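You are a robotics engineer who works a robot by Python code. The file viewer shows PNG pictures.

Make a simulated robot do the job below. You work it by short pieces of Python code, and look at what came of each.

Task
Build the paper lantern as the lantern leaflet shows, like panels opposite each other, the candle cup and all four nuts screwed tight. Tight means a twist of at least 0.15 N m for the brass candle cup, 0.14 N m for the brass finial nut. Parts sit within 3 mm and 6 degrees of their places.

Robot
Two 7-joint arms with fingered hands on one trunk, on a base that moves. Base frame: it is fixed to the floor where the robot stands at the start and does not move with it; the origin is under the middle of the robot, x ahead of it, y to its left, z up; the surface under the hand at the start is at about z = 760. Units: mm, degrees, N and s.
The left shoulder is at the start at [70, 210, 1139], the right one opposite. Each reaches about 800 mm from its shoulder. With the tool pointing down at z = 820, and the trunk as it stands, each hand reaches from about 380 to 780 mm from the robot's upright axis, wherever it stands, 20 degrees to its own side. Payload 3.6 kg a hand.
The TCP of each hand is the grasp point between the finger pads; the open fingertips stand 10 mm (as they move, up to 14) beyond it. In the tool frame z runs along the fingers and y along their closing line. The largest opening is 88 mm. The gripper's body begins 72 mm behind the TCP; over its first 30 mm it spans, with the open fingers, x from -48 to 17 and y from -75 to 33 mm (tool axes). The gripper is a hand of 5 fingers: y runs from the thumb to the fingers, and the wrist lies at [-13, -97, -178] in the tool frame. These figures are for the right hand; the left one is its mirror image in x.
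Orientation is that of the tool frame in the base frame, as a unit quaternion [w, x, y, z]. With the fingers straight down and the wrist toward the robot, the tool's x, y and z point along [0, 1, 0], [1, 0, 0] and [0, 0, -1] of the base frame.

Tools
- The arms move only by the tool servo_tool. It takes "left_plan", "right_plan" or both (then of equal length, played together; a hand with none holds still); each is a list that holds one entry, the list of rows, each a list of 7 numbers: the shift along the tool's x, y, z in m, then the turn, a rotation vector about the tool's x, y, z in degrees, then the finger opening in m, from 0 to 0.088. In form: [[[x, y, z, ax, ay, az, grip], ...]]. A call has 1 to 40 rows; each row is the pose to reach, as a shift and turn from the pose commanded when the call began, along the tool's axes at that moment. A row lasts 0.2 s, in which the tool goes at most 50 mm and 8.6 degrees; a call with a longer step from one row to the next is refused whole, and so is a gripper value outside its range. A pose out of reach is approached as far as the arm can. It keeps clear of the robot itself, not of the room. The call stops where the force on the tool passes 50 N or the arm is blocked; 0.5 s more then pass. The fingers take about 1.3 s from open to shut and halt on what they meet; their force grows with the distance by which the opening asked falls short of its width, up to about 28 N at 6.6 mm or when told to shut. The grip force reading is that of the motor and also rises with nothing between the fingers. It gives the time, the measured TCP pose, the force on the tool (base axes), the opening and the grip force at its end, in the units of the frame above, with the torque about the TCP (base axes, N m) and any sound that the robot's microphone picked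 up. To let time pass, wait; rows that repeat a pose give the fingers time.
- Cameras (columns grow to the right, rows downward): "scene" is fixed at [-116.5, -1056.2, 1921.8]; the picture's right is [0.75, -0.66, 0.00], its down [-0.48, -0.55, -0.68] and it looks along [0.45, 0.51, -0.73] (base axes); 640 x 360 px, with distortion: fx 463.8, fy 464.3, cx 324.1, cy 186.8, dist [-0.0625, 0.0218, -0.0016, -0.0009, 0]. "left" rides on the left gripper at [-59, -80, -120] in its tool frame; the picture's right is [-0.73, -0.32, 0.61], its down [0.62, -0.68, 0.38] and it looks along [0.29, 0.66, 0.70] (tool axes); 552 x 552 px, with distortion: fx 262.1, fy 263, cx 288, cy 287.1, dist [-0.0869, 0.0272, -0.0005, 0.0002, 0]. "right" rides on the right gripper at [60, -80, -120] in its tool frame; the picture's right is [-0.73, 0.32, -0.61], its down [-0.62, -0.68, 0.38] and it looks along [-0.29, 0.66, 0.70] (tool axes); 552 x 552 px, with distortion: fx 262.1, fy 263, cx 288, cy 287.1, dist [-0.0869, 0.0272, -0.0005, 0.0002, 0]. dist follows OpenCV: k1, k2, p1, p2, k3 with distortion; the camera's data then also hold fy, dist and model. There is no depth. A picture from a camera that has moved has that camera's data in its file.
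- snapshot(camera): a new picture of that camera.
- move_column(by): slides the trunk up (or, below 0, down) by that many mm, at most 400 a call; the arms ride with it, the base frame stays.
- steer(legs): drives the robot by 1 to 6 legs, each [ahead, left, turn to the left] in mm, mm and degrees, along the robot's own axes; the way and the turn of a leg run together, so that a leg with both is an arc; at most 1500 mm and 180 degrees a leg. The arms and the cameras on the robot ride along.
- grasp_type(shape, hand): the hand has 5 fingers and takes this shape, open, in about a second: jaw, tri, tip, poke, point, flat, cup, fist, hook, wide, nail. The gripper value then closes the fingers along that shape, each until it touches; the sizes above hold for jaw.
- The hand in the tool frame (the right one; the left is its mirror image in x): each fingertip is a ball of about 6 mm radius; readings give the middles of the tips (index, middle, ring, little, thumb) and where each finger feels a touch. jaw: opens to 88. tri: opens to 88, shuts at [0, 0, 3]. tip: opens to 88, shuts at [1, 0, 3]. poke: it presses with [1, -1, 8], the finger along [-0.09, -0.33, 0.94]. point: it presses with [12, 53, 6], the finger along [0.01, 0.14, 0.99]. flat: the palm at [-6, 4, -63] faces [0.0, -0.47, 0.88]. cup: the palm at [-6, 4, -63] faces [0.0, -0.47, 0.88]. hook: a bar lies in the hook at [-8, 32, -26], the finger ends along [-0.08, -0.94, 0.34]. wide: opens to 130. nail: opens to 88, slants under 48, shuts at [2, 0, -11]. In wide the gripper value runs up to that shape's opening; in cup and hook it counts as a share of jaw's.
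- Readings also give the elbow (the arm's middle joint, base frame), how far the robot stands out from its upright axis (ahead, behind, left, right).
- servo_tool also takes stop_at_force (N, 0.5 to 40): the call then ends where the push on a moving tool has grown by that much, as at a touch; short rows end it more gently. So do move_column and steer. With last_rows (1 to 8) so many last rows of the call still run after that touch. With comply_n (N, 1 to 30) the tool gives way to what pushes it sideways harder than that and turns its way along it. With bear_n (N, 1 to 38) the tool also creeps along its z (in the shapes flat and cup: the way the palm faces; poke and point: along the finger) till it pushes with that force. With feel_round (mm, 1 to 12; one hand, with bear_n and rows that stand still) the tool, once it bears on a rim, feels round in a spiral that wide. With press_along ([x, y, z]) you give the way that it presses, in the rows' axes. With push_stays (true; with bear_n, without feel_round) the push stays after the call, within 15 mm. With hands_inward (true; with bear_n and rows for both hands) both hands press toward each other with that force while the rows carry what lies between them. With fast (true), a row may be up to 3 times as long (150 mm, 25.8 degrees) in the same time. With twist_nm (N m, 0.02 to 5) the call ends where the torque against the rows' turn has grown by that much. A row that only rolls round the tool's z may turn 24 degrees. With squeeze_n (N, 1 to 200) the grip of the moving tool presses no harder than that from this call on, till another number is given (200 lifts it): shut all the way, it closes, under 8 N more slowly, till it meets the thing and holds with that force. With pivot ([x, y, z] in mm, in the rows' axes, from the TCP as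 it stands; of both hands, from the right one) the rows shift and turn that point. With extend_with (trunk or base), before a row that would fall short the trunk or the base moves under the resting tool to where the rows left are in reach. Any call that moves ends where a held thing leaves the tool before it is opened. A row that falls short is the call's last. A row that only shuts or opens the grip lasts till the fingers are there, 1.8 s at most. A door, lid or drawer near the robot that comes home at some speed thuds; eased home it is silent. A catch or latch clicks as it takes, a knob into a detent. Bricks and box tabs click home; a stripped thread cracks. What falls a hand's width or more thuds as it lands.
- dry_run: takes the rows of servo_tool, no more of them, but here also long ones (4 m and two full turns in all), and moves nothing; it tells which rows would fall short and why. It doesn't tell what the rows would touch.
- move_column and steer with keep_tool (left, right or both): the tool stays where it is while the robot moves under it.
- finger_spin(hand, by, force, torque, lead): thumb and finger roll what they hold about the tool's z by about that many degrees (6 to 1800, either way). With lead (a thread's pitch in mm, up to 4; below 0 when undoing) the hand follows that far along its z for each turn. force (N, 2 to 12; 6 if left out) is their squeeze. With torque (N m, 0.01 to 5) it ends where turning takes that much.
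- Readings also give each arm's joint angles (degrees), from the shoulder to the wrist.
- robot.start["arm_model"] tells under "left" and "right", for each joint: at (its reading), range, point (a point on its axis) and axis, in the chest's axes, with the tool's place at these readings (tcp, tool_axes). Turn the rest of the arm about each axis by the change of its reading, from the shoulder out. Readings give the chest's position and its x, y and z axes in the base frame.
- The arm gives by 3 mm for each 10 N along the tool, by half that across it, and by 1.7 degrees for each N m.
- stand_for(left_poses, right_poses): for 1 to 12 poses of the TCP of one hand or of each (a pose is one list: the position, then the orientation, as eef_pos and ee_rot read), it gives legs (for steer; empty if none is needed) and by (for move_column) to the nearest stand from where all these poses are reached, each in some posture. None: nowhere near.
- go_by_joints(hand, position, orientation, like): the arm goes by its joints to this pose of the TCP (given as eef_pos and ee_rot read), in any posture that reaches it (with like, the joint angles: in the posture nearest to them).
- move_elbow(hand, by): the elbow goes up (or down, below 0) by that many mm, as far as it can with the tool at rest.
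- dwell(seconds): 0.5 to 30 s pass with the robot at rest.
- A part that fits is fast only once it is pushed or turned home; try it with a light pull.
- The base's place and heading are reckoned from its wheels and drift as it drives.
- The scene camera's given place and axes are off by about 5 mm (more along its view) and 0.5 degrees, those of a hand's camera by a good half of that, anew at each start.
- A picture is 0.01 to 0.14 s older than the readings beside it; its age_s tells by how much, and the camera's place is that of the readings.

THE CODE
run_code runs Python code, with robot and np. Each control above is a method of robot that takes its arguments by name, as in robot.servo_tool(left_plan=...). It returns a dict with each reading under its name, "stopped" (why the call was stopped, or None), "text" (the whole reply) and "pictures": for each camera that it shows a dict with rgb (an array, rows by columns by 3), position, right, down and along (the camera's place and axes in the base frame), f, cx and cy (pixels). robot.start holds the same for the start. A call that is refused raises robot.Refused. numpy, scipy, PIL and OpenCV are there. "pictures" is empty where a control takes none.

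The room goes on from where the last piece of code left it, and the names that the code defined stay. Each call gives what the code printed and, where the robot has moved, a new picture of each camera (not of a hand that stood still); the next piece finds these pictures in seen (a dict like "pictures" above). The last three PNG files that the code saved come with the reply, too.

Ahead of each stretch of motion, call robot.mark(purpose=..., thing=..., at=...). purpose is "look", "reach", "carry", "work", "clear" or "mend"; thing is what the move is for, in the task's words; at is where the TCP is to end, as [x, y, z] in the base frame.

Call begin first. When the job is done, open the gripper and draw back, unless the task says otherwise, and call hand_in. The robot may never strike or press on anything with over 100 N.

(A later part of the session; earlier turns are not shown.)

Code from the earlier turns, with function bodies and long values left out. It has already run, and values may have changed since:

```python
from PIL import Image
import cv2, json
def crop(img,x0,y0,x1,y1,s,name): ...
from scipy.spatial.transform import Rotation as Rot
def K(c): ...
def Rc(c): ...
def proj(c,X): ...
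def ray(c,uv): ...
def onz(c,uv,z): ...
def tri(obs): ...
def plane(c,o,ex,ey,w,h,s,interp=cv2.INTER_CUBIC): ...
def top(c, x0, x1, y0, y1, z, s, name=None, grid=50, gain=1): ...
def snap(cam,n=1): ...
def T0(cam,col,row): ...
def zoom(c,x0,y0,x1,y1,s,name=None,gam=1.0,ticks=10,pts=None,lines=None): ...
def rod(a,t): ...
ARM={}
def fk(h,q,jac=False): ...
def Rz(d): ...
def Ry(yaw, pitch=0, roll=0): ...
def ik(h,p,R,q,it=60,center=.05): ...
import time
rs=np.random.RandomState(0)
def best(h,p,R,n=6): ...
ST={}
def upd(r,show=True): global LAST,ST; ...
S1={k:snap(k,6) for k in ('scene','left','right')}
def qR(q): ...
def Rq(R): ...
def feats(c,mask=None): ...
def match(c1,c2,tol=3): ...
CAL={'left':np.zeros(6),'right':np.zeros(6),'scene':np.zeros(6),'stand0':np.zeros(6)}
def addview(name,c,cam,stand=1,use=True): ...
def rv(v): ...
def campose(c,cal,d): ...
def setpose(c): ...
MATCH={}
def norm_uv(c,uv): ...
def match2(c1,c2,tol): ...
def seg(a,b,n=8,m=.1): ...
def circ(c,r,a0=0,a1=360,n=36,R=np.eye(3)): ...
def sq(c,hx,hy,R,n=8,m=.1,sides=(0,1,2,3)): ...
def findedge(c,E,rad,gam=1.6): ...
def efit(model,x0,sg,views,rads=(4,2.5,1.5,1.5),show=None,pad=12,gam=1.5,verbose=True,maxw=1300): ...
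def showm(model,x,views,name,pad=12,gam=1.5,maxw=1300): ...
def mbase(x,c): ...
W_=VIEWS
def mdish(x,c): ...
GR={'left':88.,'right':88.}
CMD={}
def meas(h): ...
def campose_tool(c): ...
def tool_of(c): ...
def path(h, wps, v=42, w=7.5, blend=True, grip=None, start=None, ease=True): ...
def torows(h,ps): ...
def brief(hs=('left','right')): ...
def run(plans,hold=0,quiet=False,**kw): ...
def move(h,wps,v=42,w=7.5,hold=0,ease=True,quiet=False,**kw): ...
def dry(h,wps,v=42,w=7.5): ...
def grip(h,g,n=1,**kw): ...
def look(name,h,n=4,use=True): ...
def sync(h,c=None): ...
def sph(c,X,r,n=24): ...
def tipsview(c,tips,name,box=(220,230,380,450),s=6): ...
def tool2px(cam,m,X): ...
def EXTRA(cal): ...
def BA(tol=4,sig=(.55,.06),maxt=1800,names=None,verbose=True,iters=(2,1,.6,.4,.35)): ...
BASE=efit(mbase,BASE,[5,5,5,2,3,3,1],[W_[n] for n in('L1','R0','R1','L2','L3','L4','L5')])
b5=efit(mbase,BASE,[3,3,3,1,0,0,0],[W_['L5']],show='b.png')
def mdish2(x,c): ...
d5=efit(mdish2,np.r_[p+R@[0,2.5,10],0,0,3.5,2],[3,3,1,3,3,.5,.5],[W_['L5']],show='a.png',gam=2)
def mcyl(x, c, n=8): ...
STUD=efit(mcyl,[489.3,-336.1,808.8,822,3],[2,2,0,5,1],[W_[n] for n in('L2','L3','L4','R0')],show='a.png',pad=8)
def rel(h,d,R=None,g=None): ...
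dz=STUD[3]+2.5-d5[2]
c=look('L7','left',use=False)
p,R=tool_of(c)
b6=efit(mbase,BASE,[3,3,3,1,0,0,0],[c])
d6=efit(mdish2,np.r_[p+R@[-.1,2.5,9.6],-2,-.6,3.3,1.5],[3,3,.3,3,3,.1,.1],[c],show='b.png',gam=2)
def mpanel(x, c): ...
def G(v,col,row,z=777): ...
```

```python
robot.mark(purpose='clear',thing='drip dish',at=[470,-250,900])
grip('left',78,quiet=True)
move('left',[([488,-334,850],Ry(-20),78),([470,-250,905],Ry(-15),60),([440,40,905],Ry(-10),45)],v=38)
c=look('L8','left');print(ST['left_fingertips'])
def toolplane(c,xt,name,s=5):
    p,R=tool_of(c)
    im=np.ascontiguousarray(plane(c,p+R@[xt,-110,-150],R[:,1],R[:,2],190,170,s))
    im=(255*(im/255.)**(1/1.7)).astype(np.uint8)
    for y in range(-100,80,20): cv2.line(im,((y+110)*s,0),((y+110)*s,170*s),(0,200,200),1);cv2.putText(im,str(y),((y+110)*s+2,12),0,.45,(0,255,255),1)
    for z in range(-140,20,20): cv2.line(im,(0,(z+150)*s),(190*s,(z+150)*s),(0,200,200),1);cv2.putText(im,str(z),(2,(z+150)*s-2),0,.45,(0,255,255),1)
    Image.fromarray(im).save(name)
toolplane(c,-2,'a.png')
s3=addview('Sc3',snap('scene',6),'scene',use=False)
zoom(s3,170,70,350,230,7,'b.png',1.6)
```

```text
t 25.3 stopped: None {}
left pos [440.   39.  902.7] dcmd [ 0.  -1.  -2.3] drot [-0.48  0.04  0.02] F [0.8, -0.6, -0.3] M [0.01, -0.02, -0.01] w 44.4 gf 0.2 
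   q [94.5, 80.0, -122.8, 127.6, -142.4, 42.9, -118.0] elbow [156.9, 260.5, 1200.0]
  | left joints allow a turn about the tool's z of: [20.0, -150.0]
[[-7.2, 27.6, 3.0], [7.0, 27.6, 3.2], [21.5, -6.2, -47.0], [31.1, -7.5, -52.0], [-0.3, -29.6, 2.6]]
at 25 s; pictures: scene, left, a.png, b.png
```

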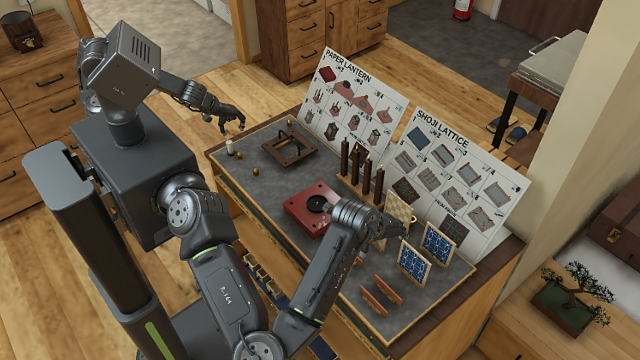

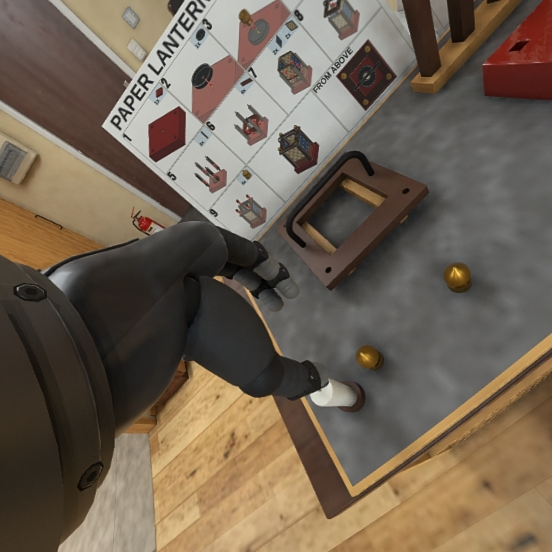

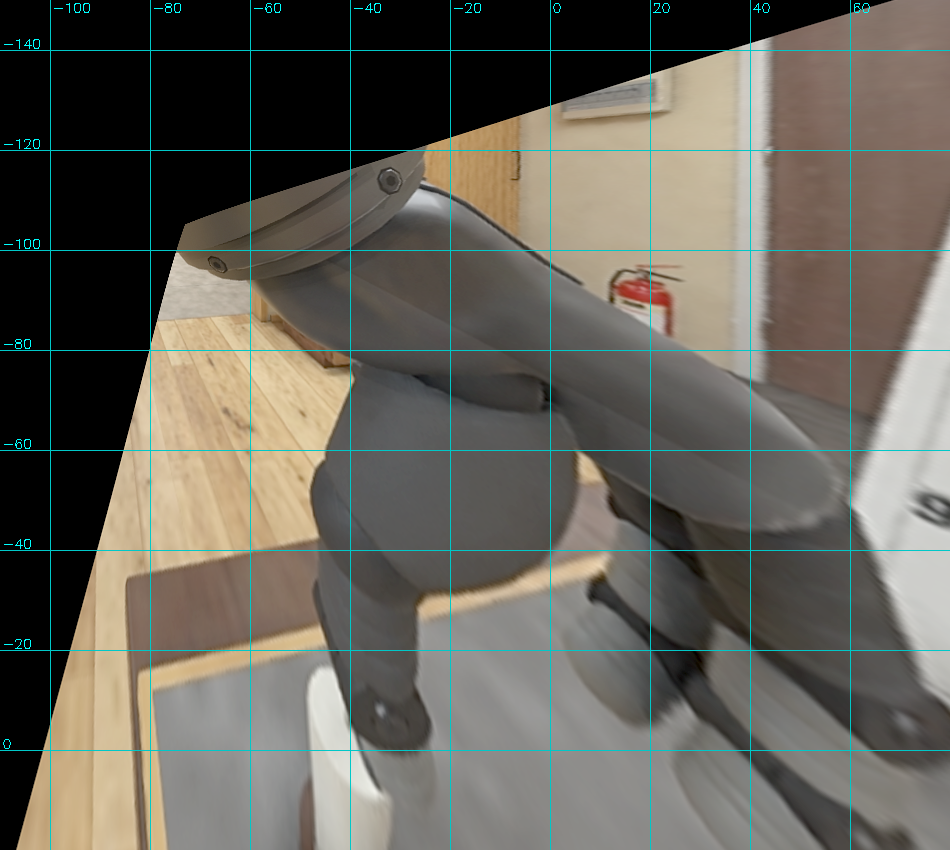

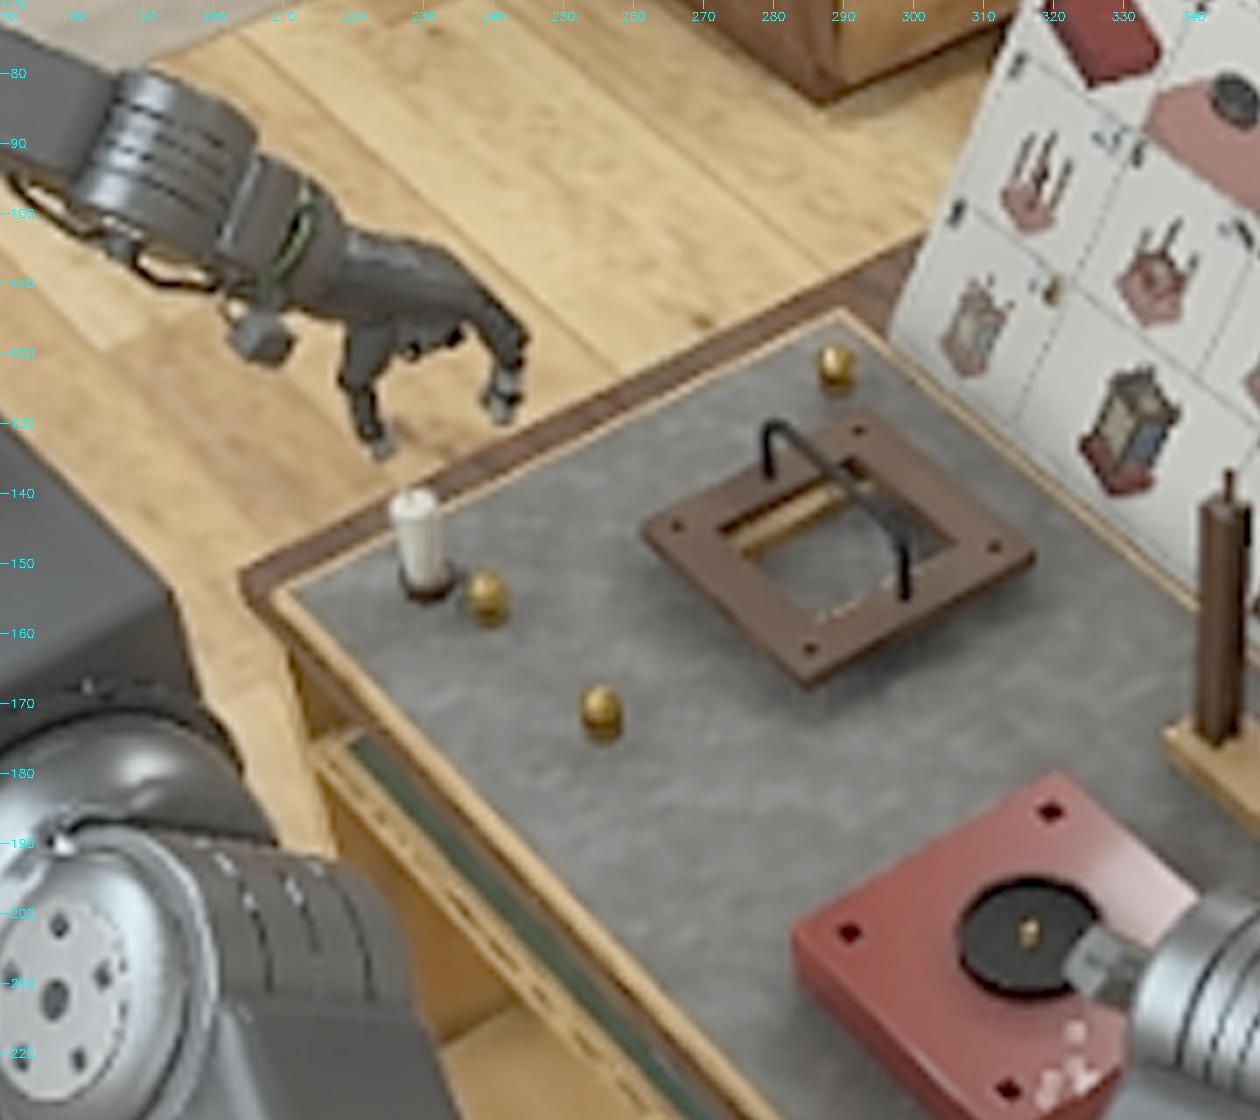

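```python
def handcaps(h,shape,g):
    a=g/2+6.2;C=[]
    C+=[('thumb',(0,-a,2),(0,-a-3,-8),7),('thumb',(0,-a-3,-8),(0,-min(44,26+.2*a+ .3*max(0,a-25)),-40),10),('thumb',(0,-33,-42),(-2,-22,-68),17)]
    xs=dict(tri=[7,-7],tip=[1],nail=[2],jaw=[5,-9,-23])[shape];mx=[8,-8,-23,-37]
    for i in range(4):
        if i<len(xs):
            pip=(0.5*(xs[i]+mx[i]),min(50,27+.5*a),-28)
            C+=[('f%d'%i,(xs[i],a,3),pip,7.5),('f%d'%i,pip,(mx[i],22,-62),10)]
        elif shape=='jaw': C+=[('f3',(-36,a,-12),(-37,35,-35),7),('f3',(-37,35,-35),(-37,20,-62),10)]
        else: C+=[('f%d'%i,(mx[i],-6,-46),(mx[i],16,-32),8),('f%d'%i,(mx[i],16,-32),(mx[i],20,-62),10)]
    for x in (4,-13,-32): C+=[('palm',(x,18,-65),(-13+(x+13)*.8,-42,-100),15)]
    C+=[('flange',(-13,-62,-132),(-13,-80,-155),37),('wrist',(-13,-97,-178),(-13,-97,-179),55),('cam',(64,-87,-128),(64.1,-87,-128),19),('cam',(60,-87,-130),(20,-80,-140),10)]
    s=1 if h=='right' else -1
    out=[];nm=[]
    for n,p,q,r in C:
        for t in np.linspace(0,1,6): out.append(np.r_[(np.array(p)*(1-t)+np.array(q)*t)*[s,1,1],r]);nm.append(n)
    return np.array(out),nm
def box(c,hs,yaw=-2.2,R=None): return (np.array(c,float),np.array(hs,float),Rz(yaw) if R is None else R)
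def clear(h,shape,g,p,R,obs,k=3):
    S,nm=handcaps(h,shape,g);X=p+S[:,:3]@R.T;res=[]
    for n,(c,hs,Rb) in obs.items():
        q=np.abs((X-c)@Rb)-hs;d=np.linalg.norm(np.maximum(q,0),axis=1)+np.minimum(q.max(1),0)-S[:,3]
        i=d.argmin();res.append((round(float(d[i]),1),n,nm[i]))
    return sorted(res)[:k]
PANEL=dict(Yf=(648.6,-532.6),Yn=(548.5,-528.5),Bf=(642.8,-691.5),Bn=(543,-688.5))
OBS={k:box([*v,829],[3,52.5,57]) for k,v in PANEL.items()}
Rl=Rz(-2.2)@Rot.from_euler('y',30,degrees=True).as_matrix()
OBS['leaf']=box(np.array([714,-567,772])+Rl@[2,0,150],[2,700,150],R=Rl)
cup=np.array([676.5,-567,793])
for yaw in (45,55,65,75,88):
    for roll in (0,8,15):
        R=Ry(yaw,0,roll);print(yaw,roll,np.round(cup+R@[-13,-97,-178]),clear('right','tip',38,cup,R,OBS))
```

```text
45 0 [ 617. -645.  971.] [(-10.7, 'Yf', 'thumb'), (6.3, 'Bf', 'flange'), (16.0, 'leaf', 'f3')]
45 8 [ 635. -662.  967.] [(-4.9, 'Yf', 'thumb'), (0.1, 'Bf', 'flange'), (10.7, 'leaf', 'f3')]
45 15 [ 649. -677.  962.] [(-1.0, 'Bf', 'flange'), (-1.0, 'Yf', 'thumb'), (6.2, 'leaf', 'f3')]
55 0 [ 632. -654.  971.] [(-5.1, 'Yf', 'thumb'), (4.6, 'Bf', 'flange'), (14.5, 'leaf', 'f3')]
55 8 [ 652. -668.  967.] [(0.7, 'Yf', 'thumb'), (3.6, 'Bf', 'flange'), (8.8, 'leaf', 'f3')]
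55 15 [ 669. -680.  962.] [(3.9, 'Yf', 'thumb'), (4.1, 'leaf', 'f3'), (7.4, 'Bf', 'flange')]
65 0 [ 647. -660.  971.] [(0.4, 'Yf', 'thumb'), (5.8, 'Bf', 'flange'), (14.0, 'leaf', 'f3')]
65 8 [ 670. -671.  967.] [(6.1, 'Yf', 'thumb'), (8.0, 'leaf', 'f3'), (10.4, 'Bf', 'flange')]
65 15 [ 689. -680.  962.] [(3.1, 'leaf', 'f3'), (8.8, 'Yf', 'thumb'), (17.7, 'Bf', 'flange')]
75 0 [ 664. -664.  971.] [(5.3, 'Yf', 'palm'), (10.3, 'Bf', 'flange'), (14.6, 'leaf', 'f3')]
75 8 [ 688. -670.  967.] [(8.4, 'leaf', 'f3'), (11.4, 'Yf', 'thumb'), (19.0, 'Bf', 'flange')]
75 15 [ 708. -676.  962.] [(3.4, 'leaf', 'f3'), (13.7, 'Yf', 'thumb'), (28.6, 'Bf', 'flange')]
88 0 [ 686. -664.  971.] [(7.1, 'Yf', 'palm'), (17.0, 'leaf', 'f3'), (19.4, 'Bf', 'flange')]
88 8 [ 711. -665.  967.] [(10.7, 'leaf', 'f3'), (15.5, 'Yf', 'f0'), (25.7, 'Bf', 'cam')]
88 15 [ 732. -666.  962.] [(5.5, 'leaf', 'f3'), (16.9, 'Yf', 'f0'), (28.2, 'Bf', 'cam')]
at 25 s; pictures: none, as the robot has not moved
```

```python
Rc_=Ry(80)
for bx,hd in ((50,0),(50,15)):
  for by in (-400,-470,-540):
    for ch in (1080,1160,1240):
        Q=Rz(hd).T;o=np.array([bx+3,by,ch])
        a=best('right',Q@(cup-o),Q@Rc_,8);b=best('right',Q@(cup+[0,0,135]-o),Q@Rc_,8);d=best('right',Q@(np.array([489,-336,842])-o),Q@Ry(60),6)
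        print(bx,hd,by,ch,int(a[0]),int(b[0]),int(d[0]),a[1],None if a[1] is None else np.round(Q.T@a[2]+o))
print(robot.stand_for(right_poses=[list(cup)+Rq(Rc_),list(cup+[0,0,135])+Rq(Rc_)])['text'])
```

```text
50 0 -400 1080 17 13 30 [ 77.8   30.49 -88.04  50.9  -60.21  63.95 109.43] [ 394. -739. 1023.]
50 0 -400 1160 19 14 37 [ 70.46  23.41 -88.58  36.78 -56.85  61.28  98.04] [ 397. -703. 1064.]
50 0 -400 1240 -9 16 37 None None
50 0 -470 1080 17 17 32 [ 74.22  23.76 -79.69  52.43 108.42 -63.33 -61.26] [ 404. -776. 1007.]
50 0 -470 1160 24 17 26 [ 71.51  17.58 -91.86  38.9  -57.67  56.14 105.24] [ 406. -743. 1065.]
50 0 -470 1240 -9 20 32 None None
50 0 -540 1080 19 16 22 [ 74.29  15.01 -79.29  49.04 104.43 -61.24 -55.8 ] [ 415. -800. 1004.]
50 0 -540 1160 21 26 21 [ 65.92   7.57 -72.34  33.92  99.9  -59.57 -67.83] [ 406. -761. 1044.]
50 0 -540 1240 -9 24 19 None None
50 15 -400 1080 26 12 18 [ 82.5   58.34 -99.64  72.   -53.26  54.07 112.55] [ 413. -774. 1052.]
50 15 -400 1160 31 19 20 [ 70.47  53.03 -95.36  62.84 -51.17  49.95 103.64] [ 420. -753. 1089.]
50 15 -400 1240 24 30 32 [ 49.3   41.66 -63.94  45.68 -69.16  56.9   96.52] [ 409. -711. 1090.]
50 15 -470 1080 26 17 21 [ 74.9   51.95 -86.59  74.36 113.37 -54.22 -54.59] [ 429. -816. 1028.]
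50 15 -470 1160 32 28 19 [ 67.3   46.95 -88.17  65.4  -62.93  48.12 115.83] [ 431. -796. 1073.]
50 15 -470 1240 35 33 31 [ 59.21  38.15 -86.84  49.21 123.41 -45.99 -77.99] [ 432. -757. 1110.]
50 15 -540 1080 36 25 28 [  85.88   42.82 -104.45   73.13  -58.59   44.74  129.49] [ 456. -842. 1057.]
50 15 -540 1160 33 34 30 [ 65.48  38.73 -83.21  64.12 107.17 -47.9  -54.39] [ 444. -826. 1058.]
50 15 -540 1240 34 37 21 [  70.23   28.78 -112.73   47.4   -34.17   36.51  100.31] [ 457. -776. 1135.]
legs: [[0.0, -225.0, 0.0], [0.0, 0.0, 60.0]]
by: -200.0
at 25 s; pictures: scene
```

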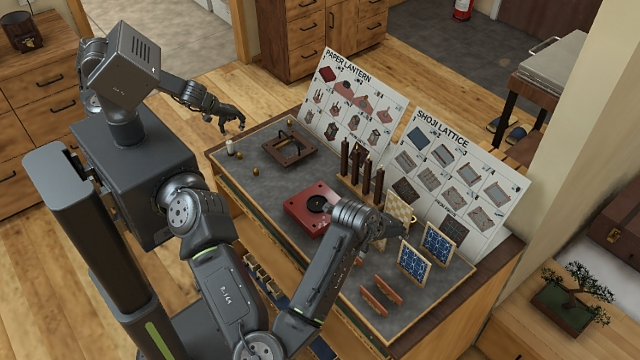

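```python
HOLE={n:np.array([489.3,-336.1,808.8])+Rz(-2.2)@[a*58,b*58,0] for n,(a,b) in dict(NL=(-1,1),NR=(-1,-1),FL=(1,1),FR=(1,-1)).items()}
print(HOLE)
def chk(stand,lst,n=8):
    bx,by,hd,ch=stand;Q=Rz(hd).T;o=np.array([bx+3,by,ch])
    return [int(best(h,Q@(np.array(p)-o),Q@R,n)[0]) for h,p,R in lst]
up=np.array([0,0,150])
lst=[('right',cup,Ry(80)),('right',[489,-336,842],Ry(70)),('left',[436,76,820],Ry(0)),('left',[489,-336,870],Ry(-45)),
('left',[658,-278,935],Ry(88)),('left',[658,-278,975],Ry(88)),('left',HOLE['FR']+up,Ry(-92)),('left',HOLE['FL']+up,Ry(-92)),('left',HOLE['NL']+up,Ry(-92)),('left',[656,-330,935],Ry(-92)),('right',HOLE['NR']+up,Ry(88)),('right',[652,-440,935],Ry(-2))]
for st in [(50,-500,0,1160),(50,-560,0,1160),(50,-500,0,1260),(50,-560,0,1260),(50,-620,0,1260),(50,-560,-15,1260),(50,-500,-25,1260)]:
    print(st,chk(st,lst))
```

```text
{'NL': array([ 433.57, -275.92,  808.8 ]), 'NR': array([ 429.12, -391.83,  808.8 ]), 'FL': array([ 549.48, -280.37,  808.8 ]), 'FR': array([ 545.03, -396.28,  808.8 ])}
(50, -500, 0, 1160) [30, 26, 49, 19, 0, -9, 26, 13, 23, 10, 25, 20]
(50, -560, 0, 1160) [25, 18, 43, 21, 0, 0, 22, 12, 24, 5, 30, 15]
(50, -500, 0, 1260) [-9, 27, 56, 30, 0, 0, 32, 25, 28, 11, 25, 16]
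(50, -560, 0, 1260) [-9, 13, 46, 32, 0, 0, 27, 19, 24, 10, 30, 14]
(50, -620, 0, 1260) [-9, 0, 10, 37, 1, 0, 18, 11, 20, 1, 19, -9]
(50, -560, -15, 1260) [-9, -9, 46, 24, 6, 2, 18, 20, 26, 16, 12, -9]
(50, -500, -25, 1260) [-9, -9, 37, 16, 9, 6, 31, 13, 16, 24, 11, -9]
at 25 s; pictures: none, as the robot has not moved
```

```python
lst=[('left',[658,-278,935],Ry(-92)),('left',[656,-330,935],Ry(-92)),('left',[652,-440,935],Ry(-92)),('left',HOLE['FR']+up,Ry(88)),('left',HOLE['FR']+up+[0,0,30],Ry(88))]
for st in [(50,-500,0,1160),(50,-560,0,1160),(50,-500,0,1260),(50,-560,0,1260),(50,-620,0,1260),(50,-560,0,1340)]:
    print(st,chk(st,lst,14))
lst=[('right',[658,-278,935],Ry(88)),('right',[656,-330,935],Ry(88)),('right',[652,-440,935],Ry(88)),('right',HOLE['FR']+up,Ry(-92)),('right',HOLE['FR']+up+[0,0,30],Ry(-92))]
for st in [(50,-150,0,1260),(50,-250,0,1260),(50,-250,0,1160)]:
    print(st,chk(st,lst,14))
```

```text
(50, -500, 0, 1160) [7, 10, 21, 0, 0]
(50, -560, 0, 1160) [0, 10, 9, 1, 0]
(50, -500, 0, 1260) [11, 15, 21, 1, -9]
(50, -560, 0, 1260) [2, 9, 15, 2, 2]
(50, -620, 0, 1260) [-9, 0, 11, -9, 1]
(50, -560, 0, 1340) [-9, -9, 17, 0, -9]
(50, -150, 0, 1260) [21, 16, 6, 1, -9]
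(50, -250, 0, 1260) [18, 24, 17, 1, 1]
(50, -250, 0, 1160) [22, 21, 13, 0, 0]
at 25 s; pictures: none, as the robot has not moved
```

```python
ims=[]
for z in (0,100,200):
    ims.append(top(W_['Sc'],-320,450,-450,320,z,.6,None,grid=100,gain=1.8))
Image.fromarray(np.hstack(ims)).save('a.png')
ims=[top(W_[n],50,500,-700,300,z,.7,None,grid=50,gain=1.8) for z in (50,200) for n in ('L8','L2')]
Image.fromarray(np.vstack([np.hstack(ims[:2]),np.hstack(ims[2:])])).save('b.png')
ims=[top(W_[n],50,500,-1000,0,z,.7,None,grid=50,gain=1.8) for z in (0,80) for n in ('R0','R1')]
Image.fromarray(np.vstack([np.hstack(ims[:2]),np.hstack(ims[2:])])).save('c.png')
```

```text
at 25 s; pictures: a.png, b.png, c.png
```

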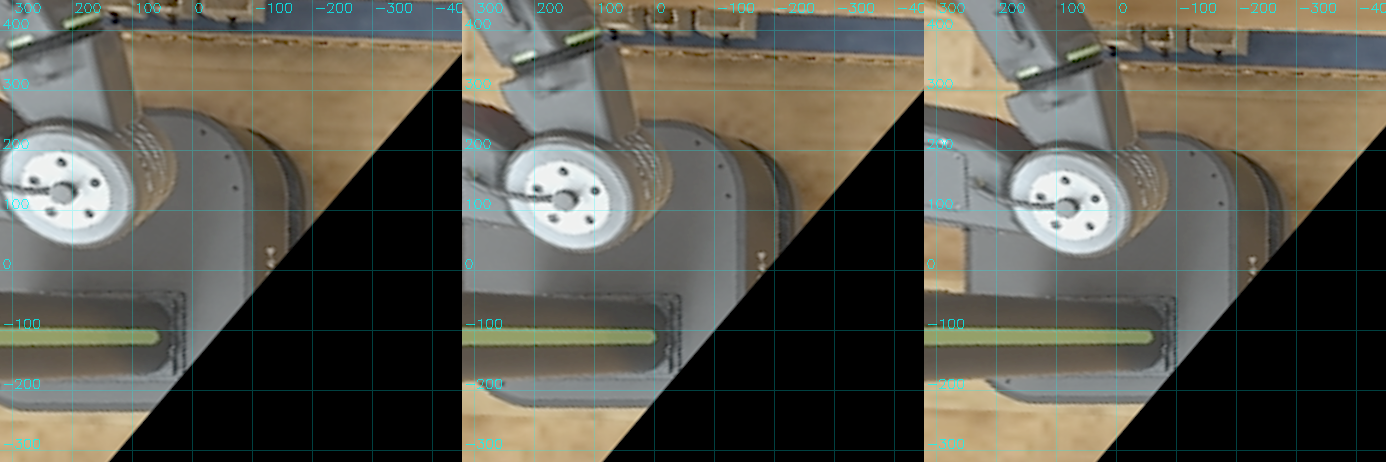

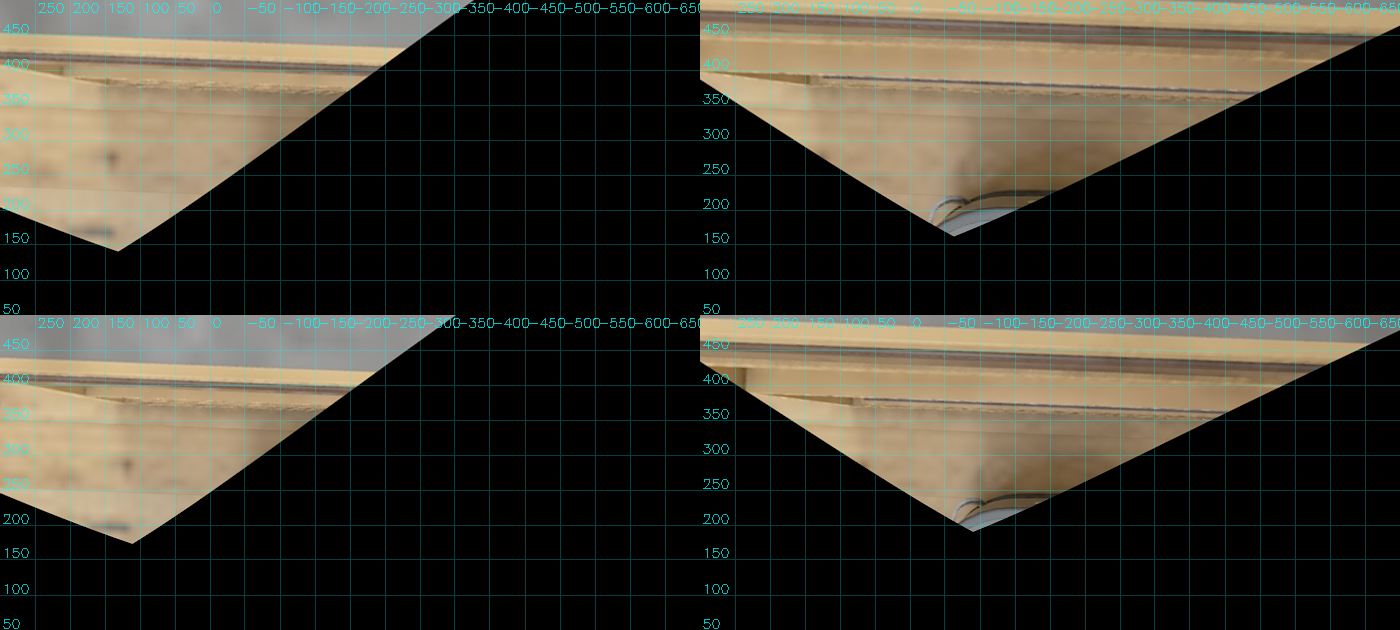

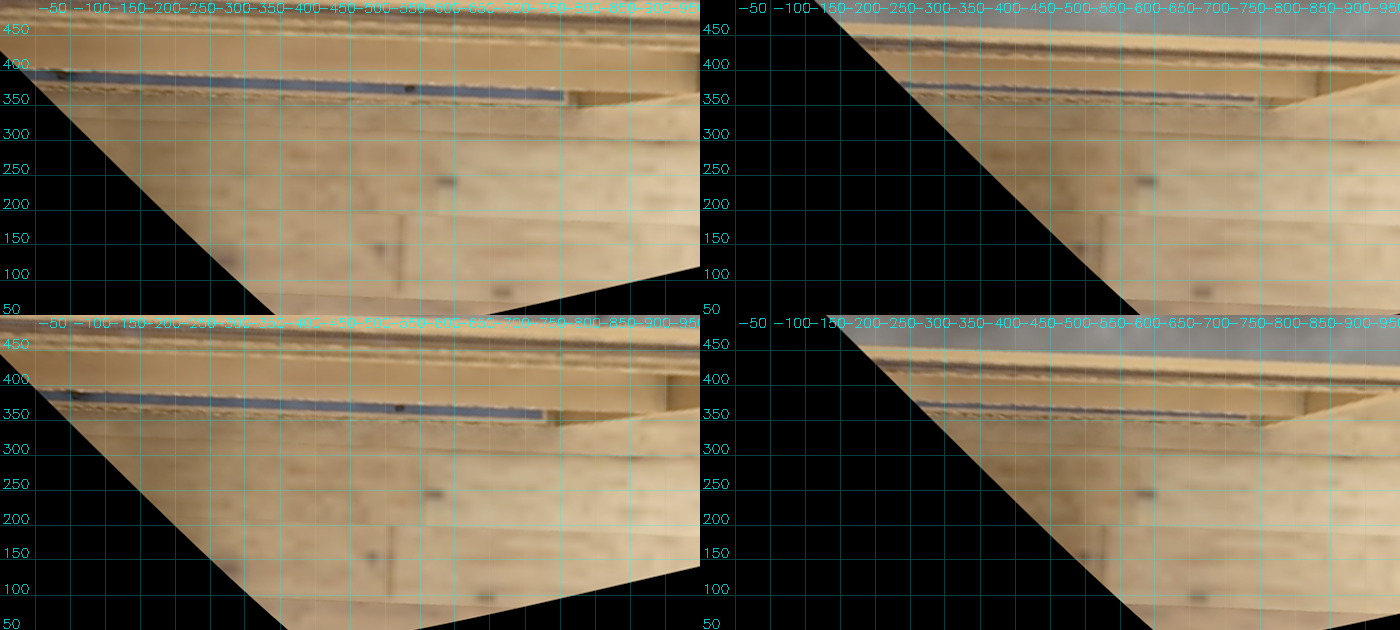

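```python
robot.mark(purpose='reach',thing='candle cup',at=[676,-567,793])
upd(robot.steer(legs=[[42,-235,0]],keep_tool='left'),False);brief();print(ST['robot x, y, heading'],ST['chest position'])
if not LAST['stopped']:
    upd(robot.move_column(by=-55,keep_tool='left'),False);brief();print(ST['robot x, y, heading'],ST['chest position'])
STAND=2;CAL['stand2']=np.zeros(6)
for h in GR: sync(h)
CMD['left']=(CMD['left'][0],Ry(-10));CMD['right']=(CMD['right'][0],Ry(0))
dry('right',[([560,-700,1010],Ry(35),60),([668,-570,930],Ry(80),42),([676.5,-567,793],Ry(80),42)])
```

```text
t 28.7 stopped: None {}
left pos [438.7  38.1 902.7] dcmd [-1.3 -1.9 -2.3] drot [-0.41 -0.05  0.1 ] F [0.3, -0.9, -0.1] M [-0.01, 0.01, -0.03] w 44.4 gf 0.1 
   q [92.5, 98.6, -117.4, 115.3, -111.3, 31.3, -164.0] elbow [82.3, 129.8, 1195.0]
right pos [ 398.4 -823.6 1077.2] dcmd [  24.62 -139.52    1.52] drot [-0.04 -0.06  0.11] F [0.4, -1.0, -0.4] M [-0.02, 0.02, 0.0] w 87.4 gf 0.1 
   q [-43.7, 66.0, 66.0, 128.6, 77.3, -80.4, 16.5] elbow [43.4, -888.0, 1130.6]
  | cut short: leg 1
[33.6, -385.4, 0.3] [33.7, -388.7, 1210.7]
t 30.2 stopped: None {}
left pos [438.6  38.6 903. ] dcmd [-1.4 -1.4 -2. ] drot [-0.41 -0.05  0.1 ] F [0.0, 0.4, 0.2] M [0.0, 0.0, -0.01] w 44.4 gf 0.1 
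   q [95.9, 102.5, -109.3, 119.1, -104.2, 42.0, -168.8] elbow [64.9, 129.1, 1141.2]
right pos [ 400.1 -822.8 1022.5] dcmd [  26.32 -138.72  -53.18] drot [-0.04 -0.06  0.11] F [0.2, -0.4, 0.1] M [0.0, -0.02, 0.01] w 87.4 gf 0.0 
   q [-43.9, 66.1, 66.1, 128.5, 77.4, -80.3, 16.5] elbow [46.4, -890.1, 1074.8]
[33.6, -385.2, 0.3] [33.0, -388.6, 1154.3]
16 right hand would fall short: row 11, 12, 13, 14, 15, 16 (row 11: joint 1, 2, 5 at its end (1 is at the shoulder); short by 19.0 mm and 5.0 degrees; another posture of the arm reaches the last pose; with extend_with the robot looks for a place from which the rows are in reach)
right fingertips at the last pose, as now bent (base frame): [[677.0, -517.0, 791.0], [691.0, -519.0, 790.0], [705.0, -521.0, 793.0], [717.0, -525.0, 809.0], [665.0, -616.0, 792.0]]
at 30 s; pictures: scene, right
```

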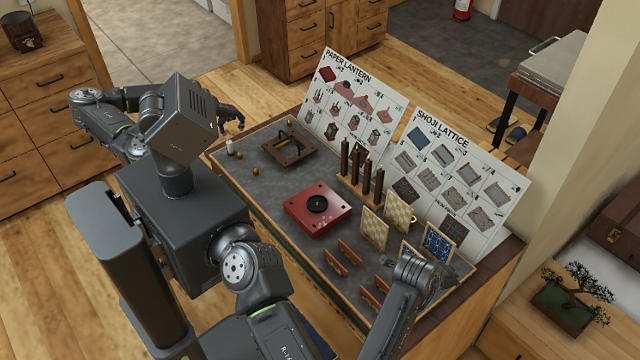

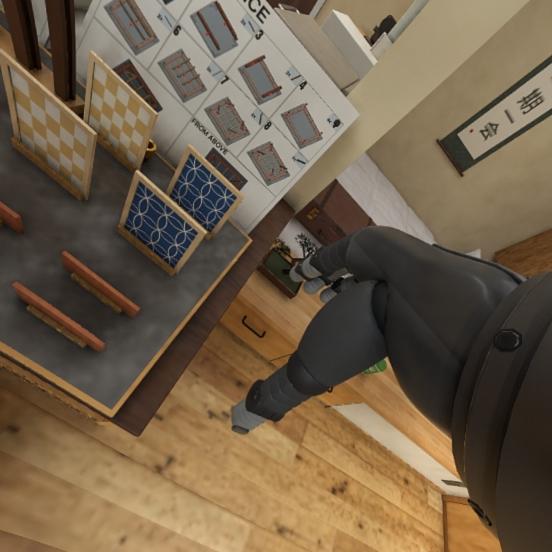

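```python
def chest(): return np.array(ST['chest position']),np.array(ST['chest axes']).T
def sols(h,p,R,n=25,o=None):
    oc,Q=chest();oc=oc if o is None else np.array(o);rng=ARM[h]['rng'];out=[]
    for i in range(n):
        q,err,mg,pts=ik(h,Q.T@(np.array(p)-oc),Q.T@R,rng.mean(1)+rs.uniform(-.7,.7,7)*(rng[:,1]-rng[:,0])/2,50,center=.02)
        if err<2: out.append((round(mg),np.round(q).astype(int).tolist(),np.round(Q@pts[3]+oc).astype(int).tolist()))
    return sorted(out,reverse=True)
for o in (None,[48,-478,1154]):
    print(o)
    for s in sols('right',cup,Ry(80),o=o)[:6]:print(s)
for s in sols('right',[640,-600,1000],Ry(75),o=[48,-478,1154])[:14]:print(s)
def jpath(h,q1,o=None,n=8):
    oc,Q=chest();oc=oc if o is None else np.array(o);q0=np.array(ST[h+'_joint angles'])
    for t in np.linspace(0,1,n):
        p,R,J,pts=fk(h,q0+(np.array(q1)-q0)*t,True);print(np.round(Q@p+oc),'z axis',(Q@R)[:,2],'elbow',np.round(Q@pts[3]+oc),'wrist',np.round(Q@pts[5]+oc))
```

```text
None
[48, -478, 1154]
(29, [79, 14, -113, 37, -35, 52, 100], [412, -736, 1084])
(26, [81, 13, -121, 37, -25, 51, 97], [414, -732, 1091])
(26, [77, 15, -107, 37, 138, -53, -78], [410, -739, 1077])
(18, [66, 15, -71, 37, -78, 63, 108], [397, -738, 1040])
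(17, [65, 15, -68, 37, 99, -64, -72], [396, -737, 1037])
(17, [65, 15, -68, 37, -81, 64, 108], [396, -737, 1037])
(25, [103, 36, -107, 74, 130, -56, -49], [376, -844, 1205])
(23, [100, 37, -102, 74, 125, -58, -47], [376, -847, 1192])
(21, [98, 37, -99, 74, -57, 60, 134], [377, -848, 1187])
(21, [97, 37, -98, 74, 122, -60, -45], [377, -848, 1184])
(18, [93, 37, -91, 74, 116, -63, -43], [377, -849, 1168])
(15, [89, 37, -83, 74, -69, 66, 138], [378, -848, 1153])
(15, [89, 37, -84, 74, 112, -66, -42], [378, -849, 1154])
(13, [86, 37, -79, 74, -72, 68, 139], [379, -847, 1143])
(12, [85, 37, -78, 74, 107, -69, -41], [379, -847, 1140])
(11, [84, 37, -75, 74, 106, -70, -41], [379, -846, 1135])
(7, [80, 36, -69, 74, 101, -74, -40], [380, -842, 1120])
(1, [122, -21, 146, 74, 82, 76, 65], [377, -591, 1288])
(1, [121, -22, 144, 74, -96, -77, -116], [378, -588, 1285])
(1, [121, -22, 144, 74, -96, -78, -116], [378, -587, 1284])
at 30 s; pictures: none, as the robot has not moved
```

```python
upd(robot.steer(legs=[[15,-92,0]]),False);brief();print(ST['robot x, y, heading'],ST['chest position'])
jpath('right',[97, 37, -98, 74, 122, -60, -45])
for h in GR: sync(h)
```

```text
t 32.0 stopped: None {}
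left pos [452.2 -54.1 901.8] dcmd [ 13.6 -92.7  -1.2] drot [-0.65  0.06  0.34] F [-0.2, 0.6, 0.7] M [0.0, 0.0, 0.02] w 44.4 gf 0.1 
   q [95.9, 102.4, -109.4, 119.0, -104.2, 41.9, -168.8] elbow [79.6, 35.4, 1142.2]
right pos [ 414.1 -914.8 1023.7] dcmd [ 14.  -92.    1.2] drot [0.   0.16 0.24] F [-0.2, -0.2, 0.3] M [0.04, 0.0, 0.0] w 87.4 gf 0.1 
   q [-43.9, 66.0, 66.1, 128.6, 77.3, -80.4, 16.5] elbow [57.0, -983.7, 1073.1]
[48.7, -479.0, 0.4] [50.6, -481.4, 1155.7]
[ 414. -913. 1024.] z axis [-0. -0. -1.] elbow [  59. -981. 1077.] wrist [ 317. -926. 1202.]
[ 443. -876.  983.] z axis [-0.03  0.22 -0.97] elbow [  88. -970. 1032.] wrist [ 354. -944. 1152.]
[ 482. -813.  958.] z axis [-0.07  0.4  -0.92] elbow [ 138. -954. 1000.] wrist [ 409. -929. 1107.]
[ 521. -734.  952.] z axis [-0.13  0.48 -0.86] elbow [ 200. -935.  989.] wrist [ 472. -882. 1082.]
[ 550. -657.  958.] z axis [-0.19  0.48 -0.86] elbow [ 266. -913. 1004.] wrist [ 531. -817. 1080.]
[ 573. -598.  966.] z axis [-0.21  0.38 -0.9 ] elbow [ 324. -891. 1045.] wrist [ 576. -753. 1098.]
[ 600. -576.  975.] z axis [-0.15  0.22 -0.96] elbow [ 364. -869. 1108.] wrist [ 608. -709. 1129.]
[ 644. -603. 1000.] z axis [-0.01 -0.   -1.  ] elbow [ 380. -850. 1185.] wrist [ 631. -699. 1178.]
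at 32 s; pictures: scene, right, left
```

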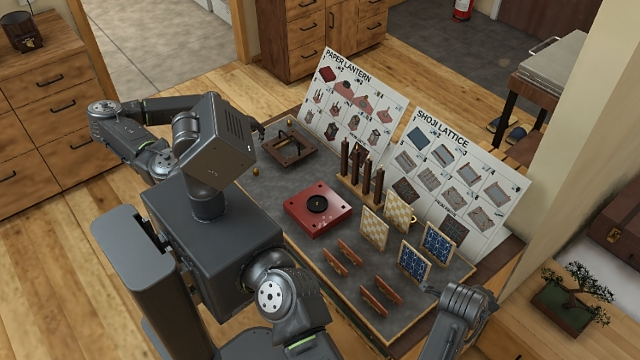

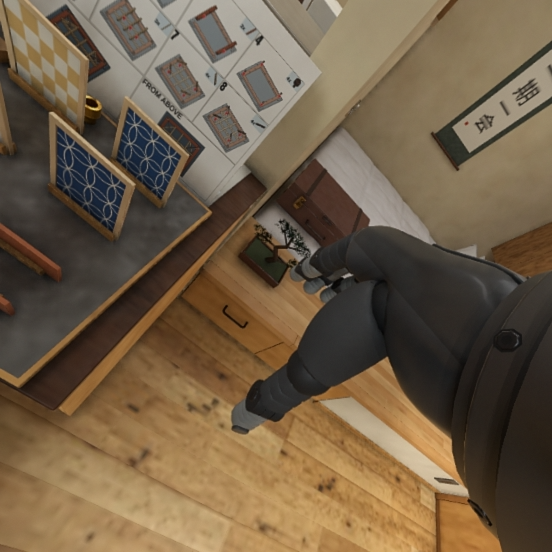

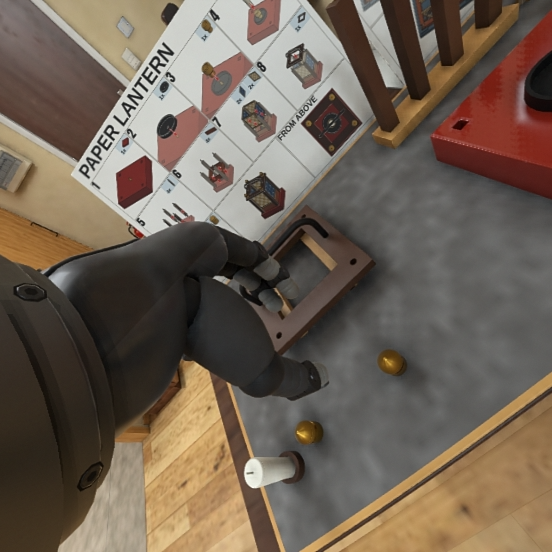

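```python
look('R2','right');look('L9','left');addview('Sc4',snap('scene',8),'scene',use=False)
upd(robot.grasp_type(shape='tip',hand='right'),False);print(ST['right_fingertips'],ST['right_width'])
upd(robot.go_by_joints(hand='right',position=[645,-595,1000],orientation=Rq(Ry(78)),like=[97,37,-98,74,122,-60,-45]),False)
CMD['right']=(np.array([645,-595,1000.]),Ry(78));brief('right')
look('R3','right')
MATCH={k:v for k,v in MATCH.items()}
t0=time.time();X,tr,e,ti=BA(8,iters=(5,3,1.5,.8,.5,.35));print(EXTRA(CAL),time.time()-t0)
```

```text
[[0.0, 47.9, 2.0], [-7.4, -2.9, -38.5], [-20.8, -6.1, -44.2], [-31.1, -7.9, -46.5], [0.0, -50.0, 0.6]] 85.7
t 37.6 stopped: None {}
right pos [ 644.  -594.3  999. ] dcmd [-1.   0.7 -1. ] drot [ 0.09 -0.24  0.07] F [0.5, -0.7, -0.2] M [0.0, 0.0, 0.0] w 85.7 gf 0.1 
   q [93.9, 35.8, -92.1, 73.0, 118.8, -63.5, -46.7] elbow [385.1, -848.3, 1168.8]
left [0.91 4.17 1.71 0.14 0.19 0.  ] +- [0.33 0.34 0.55 0.06 0.06 0.05]
right [ 1.27  1.72 -0.91  0.23  0.06 -0.22] +- [0.32 0.38 0.59 0.07 0.05 0.05]
scene [ 5.29 -0.58  1.75  0.43  0.01 -0.21] +- [1.37 1.28 1.24 0.05 0.05 0.06]
stand0 [-1.28 -3.83 -0.21  0.    0.01 -0.04] +- [0.75 0.79 0.26 0.02 0.02 0.05]
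stand2 [ 0.52  3.2  -0.07  0.01 -0.01 -0.07] +- [0.67 0.71 0.26 0.02 0.02 0.04]
L0 956 0.09 [-0.02 -0.26 -0.46 -0.07 -0.05  0.03]
R0 585 0.08 [ 0.    0.18 -0.26  0.02  0.02 -0.02]
L1 682 0.09 [ 0.33  0.08  0.59  0.03  0.08 -0.02]
R1 479 0.08 [-0.41 -0.14  0.78 -0.01  0.    0.  ]
Sc 496 0.13 [0. 0. 0. 0. 0. 0.]
L2 361 0.11 [-0.16  0.29 -0.5  -0.05  0.03  0.05]
L3 365 0.08 [ 1.27 -0.44  0.07  0.03 -0.03 -0.02]
L4 330 0.09 [-0.89  0.2   0.28  0.01 -0.02  0.  ]
L5 174 0.08 [ 0.38 -0.15 -0.07  0.08  0.03  0.02]
L6 191 0.09 [-0.06  0.5  -0.21 -0.02 -0.   -0.01]
L8 611 0.08 [-0.5  -0.3   0.03  0.01 -0.02 -0.04]
R2 245 0.07 [ 0.3  -0.32 -0.06 -0.01 -0.04  0.02]
L9 622 0.09 [ 0.36 -0.02  0.3  -0.02 -0.04 -0.  ]
R3 83 0.19 [-0.65  0.4  -0.48 -0.01  0.01 -0.01]
[ 0.2  -0.93  0.01 -0.3   0.04  1.63 -0.26 -0.07 -0.33  0.21 -0.47  0.05  1.23  0.6  -0.74] 46.888635873794556
at 38 s; pictures: scene, right
```

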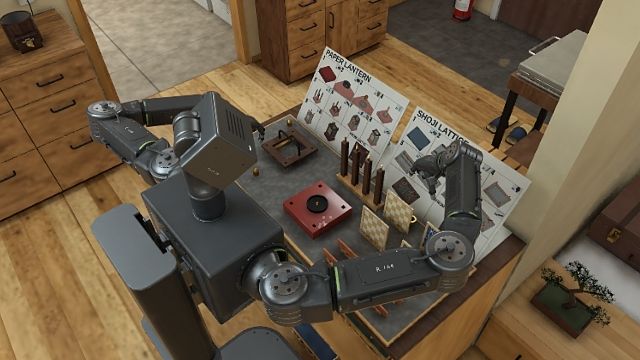

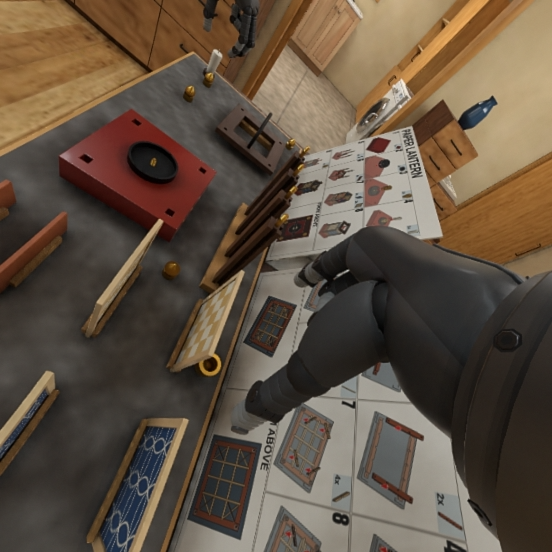

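```python
def sx(st):
    if st==1: return np.eye(3),np.zeros(3)
    s=CAL['stand%d'%st];return rv(s[3:]),s[:3]
def meas(h):
    Q,t=sx(STAND);return Q@np.array(ST[h+'_eef_pos'],float)+t,Q@qR(ST[h+'_ee_rot'])
def tool_of(c):
    p,Rt=campose_tool(c);Q,t=sx(c['stand']);return Q@(p+c['d'][:3])+t,Q@rv(c['d'][3:])@Rt
def unworld(p,R):
    Q,t=sx(STAND);return Q.T@(np.array(p)-t),Q.T@R
Q,t=sx(2);CMD['right']=(Q@CMD['right'][0]+t,Q@CMD['right'][1]);CMD['left']=(tool_of(W_['L9'])[0],tool_of(W_['L9'])[1])
BASE=efit(mbase,BASE,[5,5,5,2,3,3,1],[W_[n] for n in('L1','R0','L2','L5','L6','R3')])
efit(mbase,BASE,[5,5,5,2,0,0,0],[W_[n] for n in('R3',)])
def mcup(x,c):
    a=np.degrees(np.arctan2(c['position'][1]-x[1],c['position'][0]-x[0]))
    return np.vstack([circ(x[:3],x[3],0,360,24),circ(x[:3],x[4],0,360,20)])
CUP=efit(mcup,[676.5,-567,803,13,9],[3,3,3,2,2],[W_[n] for n in('R3','R2','Sc4','L1')],show='a.png',pad=15)
PAN={}
for k,vs in dict(Yf=('R3','R1','L1','Sc4'),Bf=('R3','R1','R2','Sc4'),Yn=('R3','R1','L5','Sc4'),Bn=('R1','R2','Sc4')).items():
    PAN[k]=efit(mpanel,[*PANEL[k],886,-2.2,52.5,3],[3,3,3,2,2,1],[W_[n] for n in vs],show='b.png' if k=='Yf' else None)
```

```text
fit [ 489.85 -336.19  808.49   -2.24   77.88   58.11    5.2 ] sd [0.05 0.03 0.06 0.02 0.04 0.03 0.03] med res 0.25 n 580 / 624
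fit [ 490.43 -335.29  808.4    -2.34   77.88   58.11    5.2 ] sd [0.17 0.37 0.38 0.08 0.   0.   0.  ] med res 0.17 n 104 / 104
fit [ 674.96 -566.95  803.72    9.06    9.05] sd [0.14 0.13 0.23 0.09 0.09] med res 0.21 n 149 / 176
fit [ 645.55 -532.53  891.96   -2.08   52.33    2.24] sd [0.14 0.14 0.32 0.16 0.15 0.1 ] med res 0.27 n 139 / 144
fit [ 641.15 -691.39  886.3    -2.23   53.12    2.34] sd [0.11 0.13 0.19 0.15 0.14 0.07] med res 0.20 n 130 / 144
fit [ 547.32 -527.72  885.91   -2.36   52.66    2.43] sd [0.07 0.11 0.09 0.12 0.11 0.07] med res 0.21 n 120 / 144
fit [ 539.09 -688.71  891.77   -1.96   53.17    0.12] sd [0.23 0.12 0.32 0.17 0.12 0.1 ] med res 0.19 n 106 / 108
at 38 s; pictures: a.png, b.png
```

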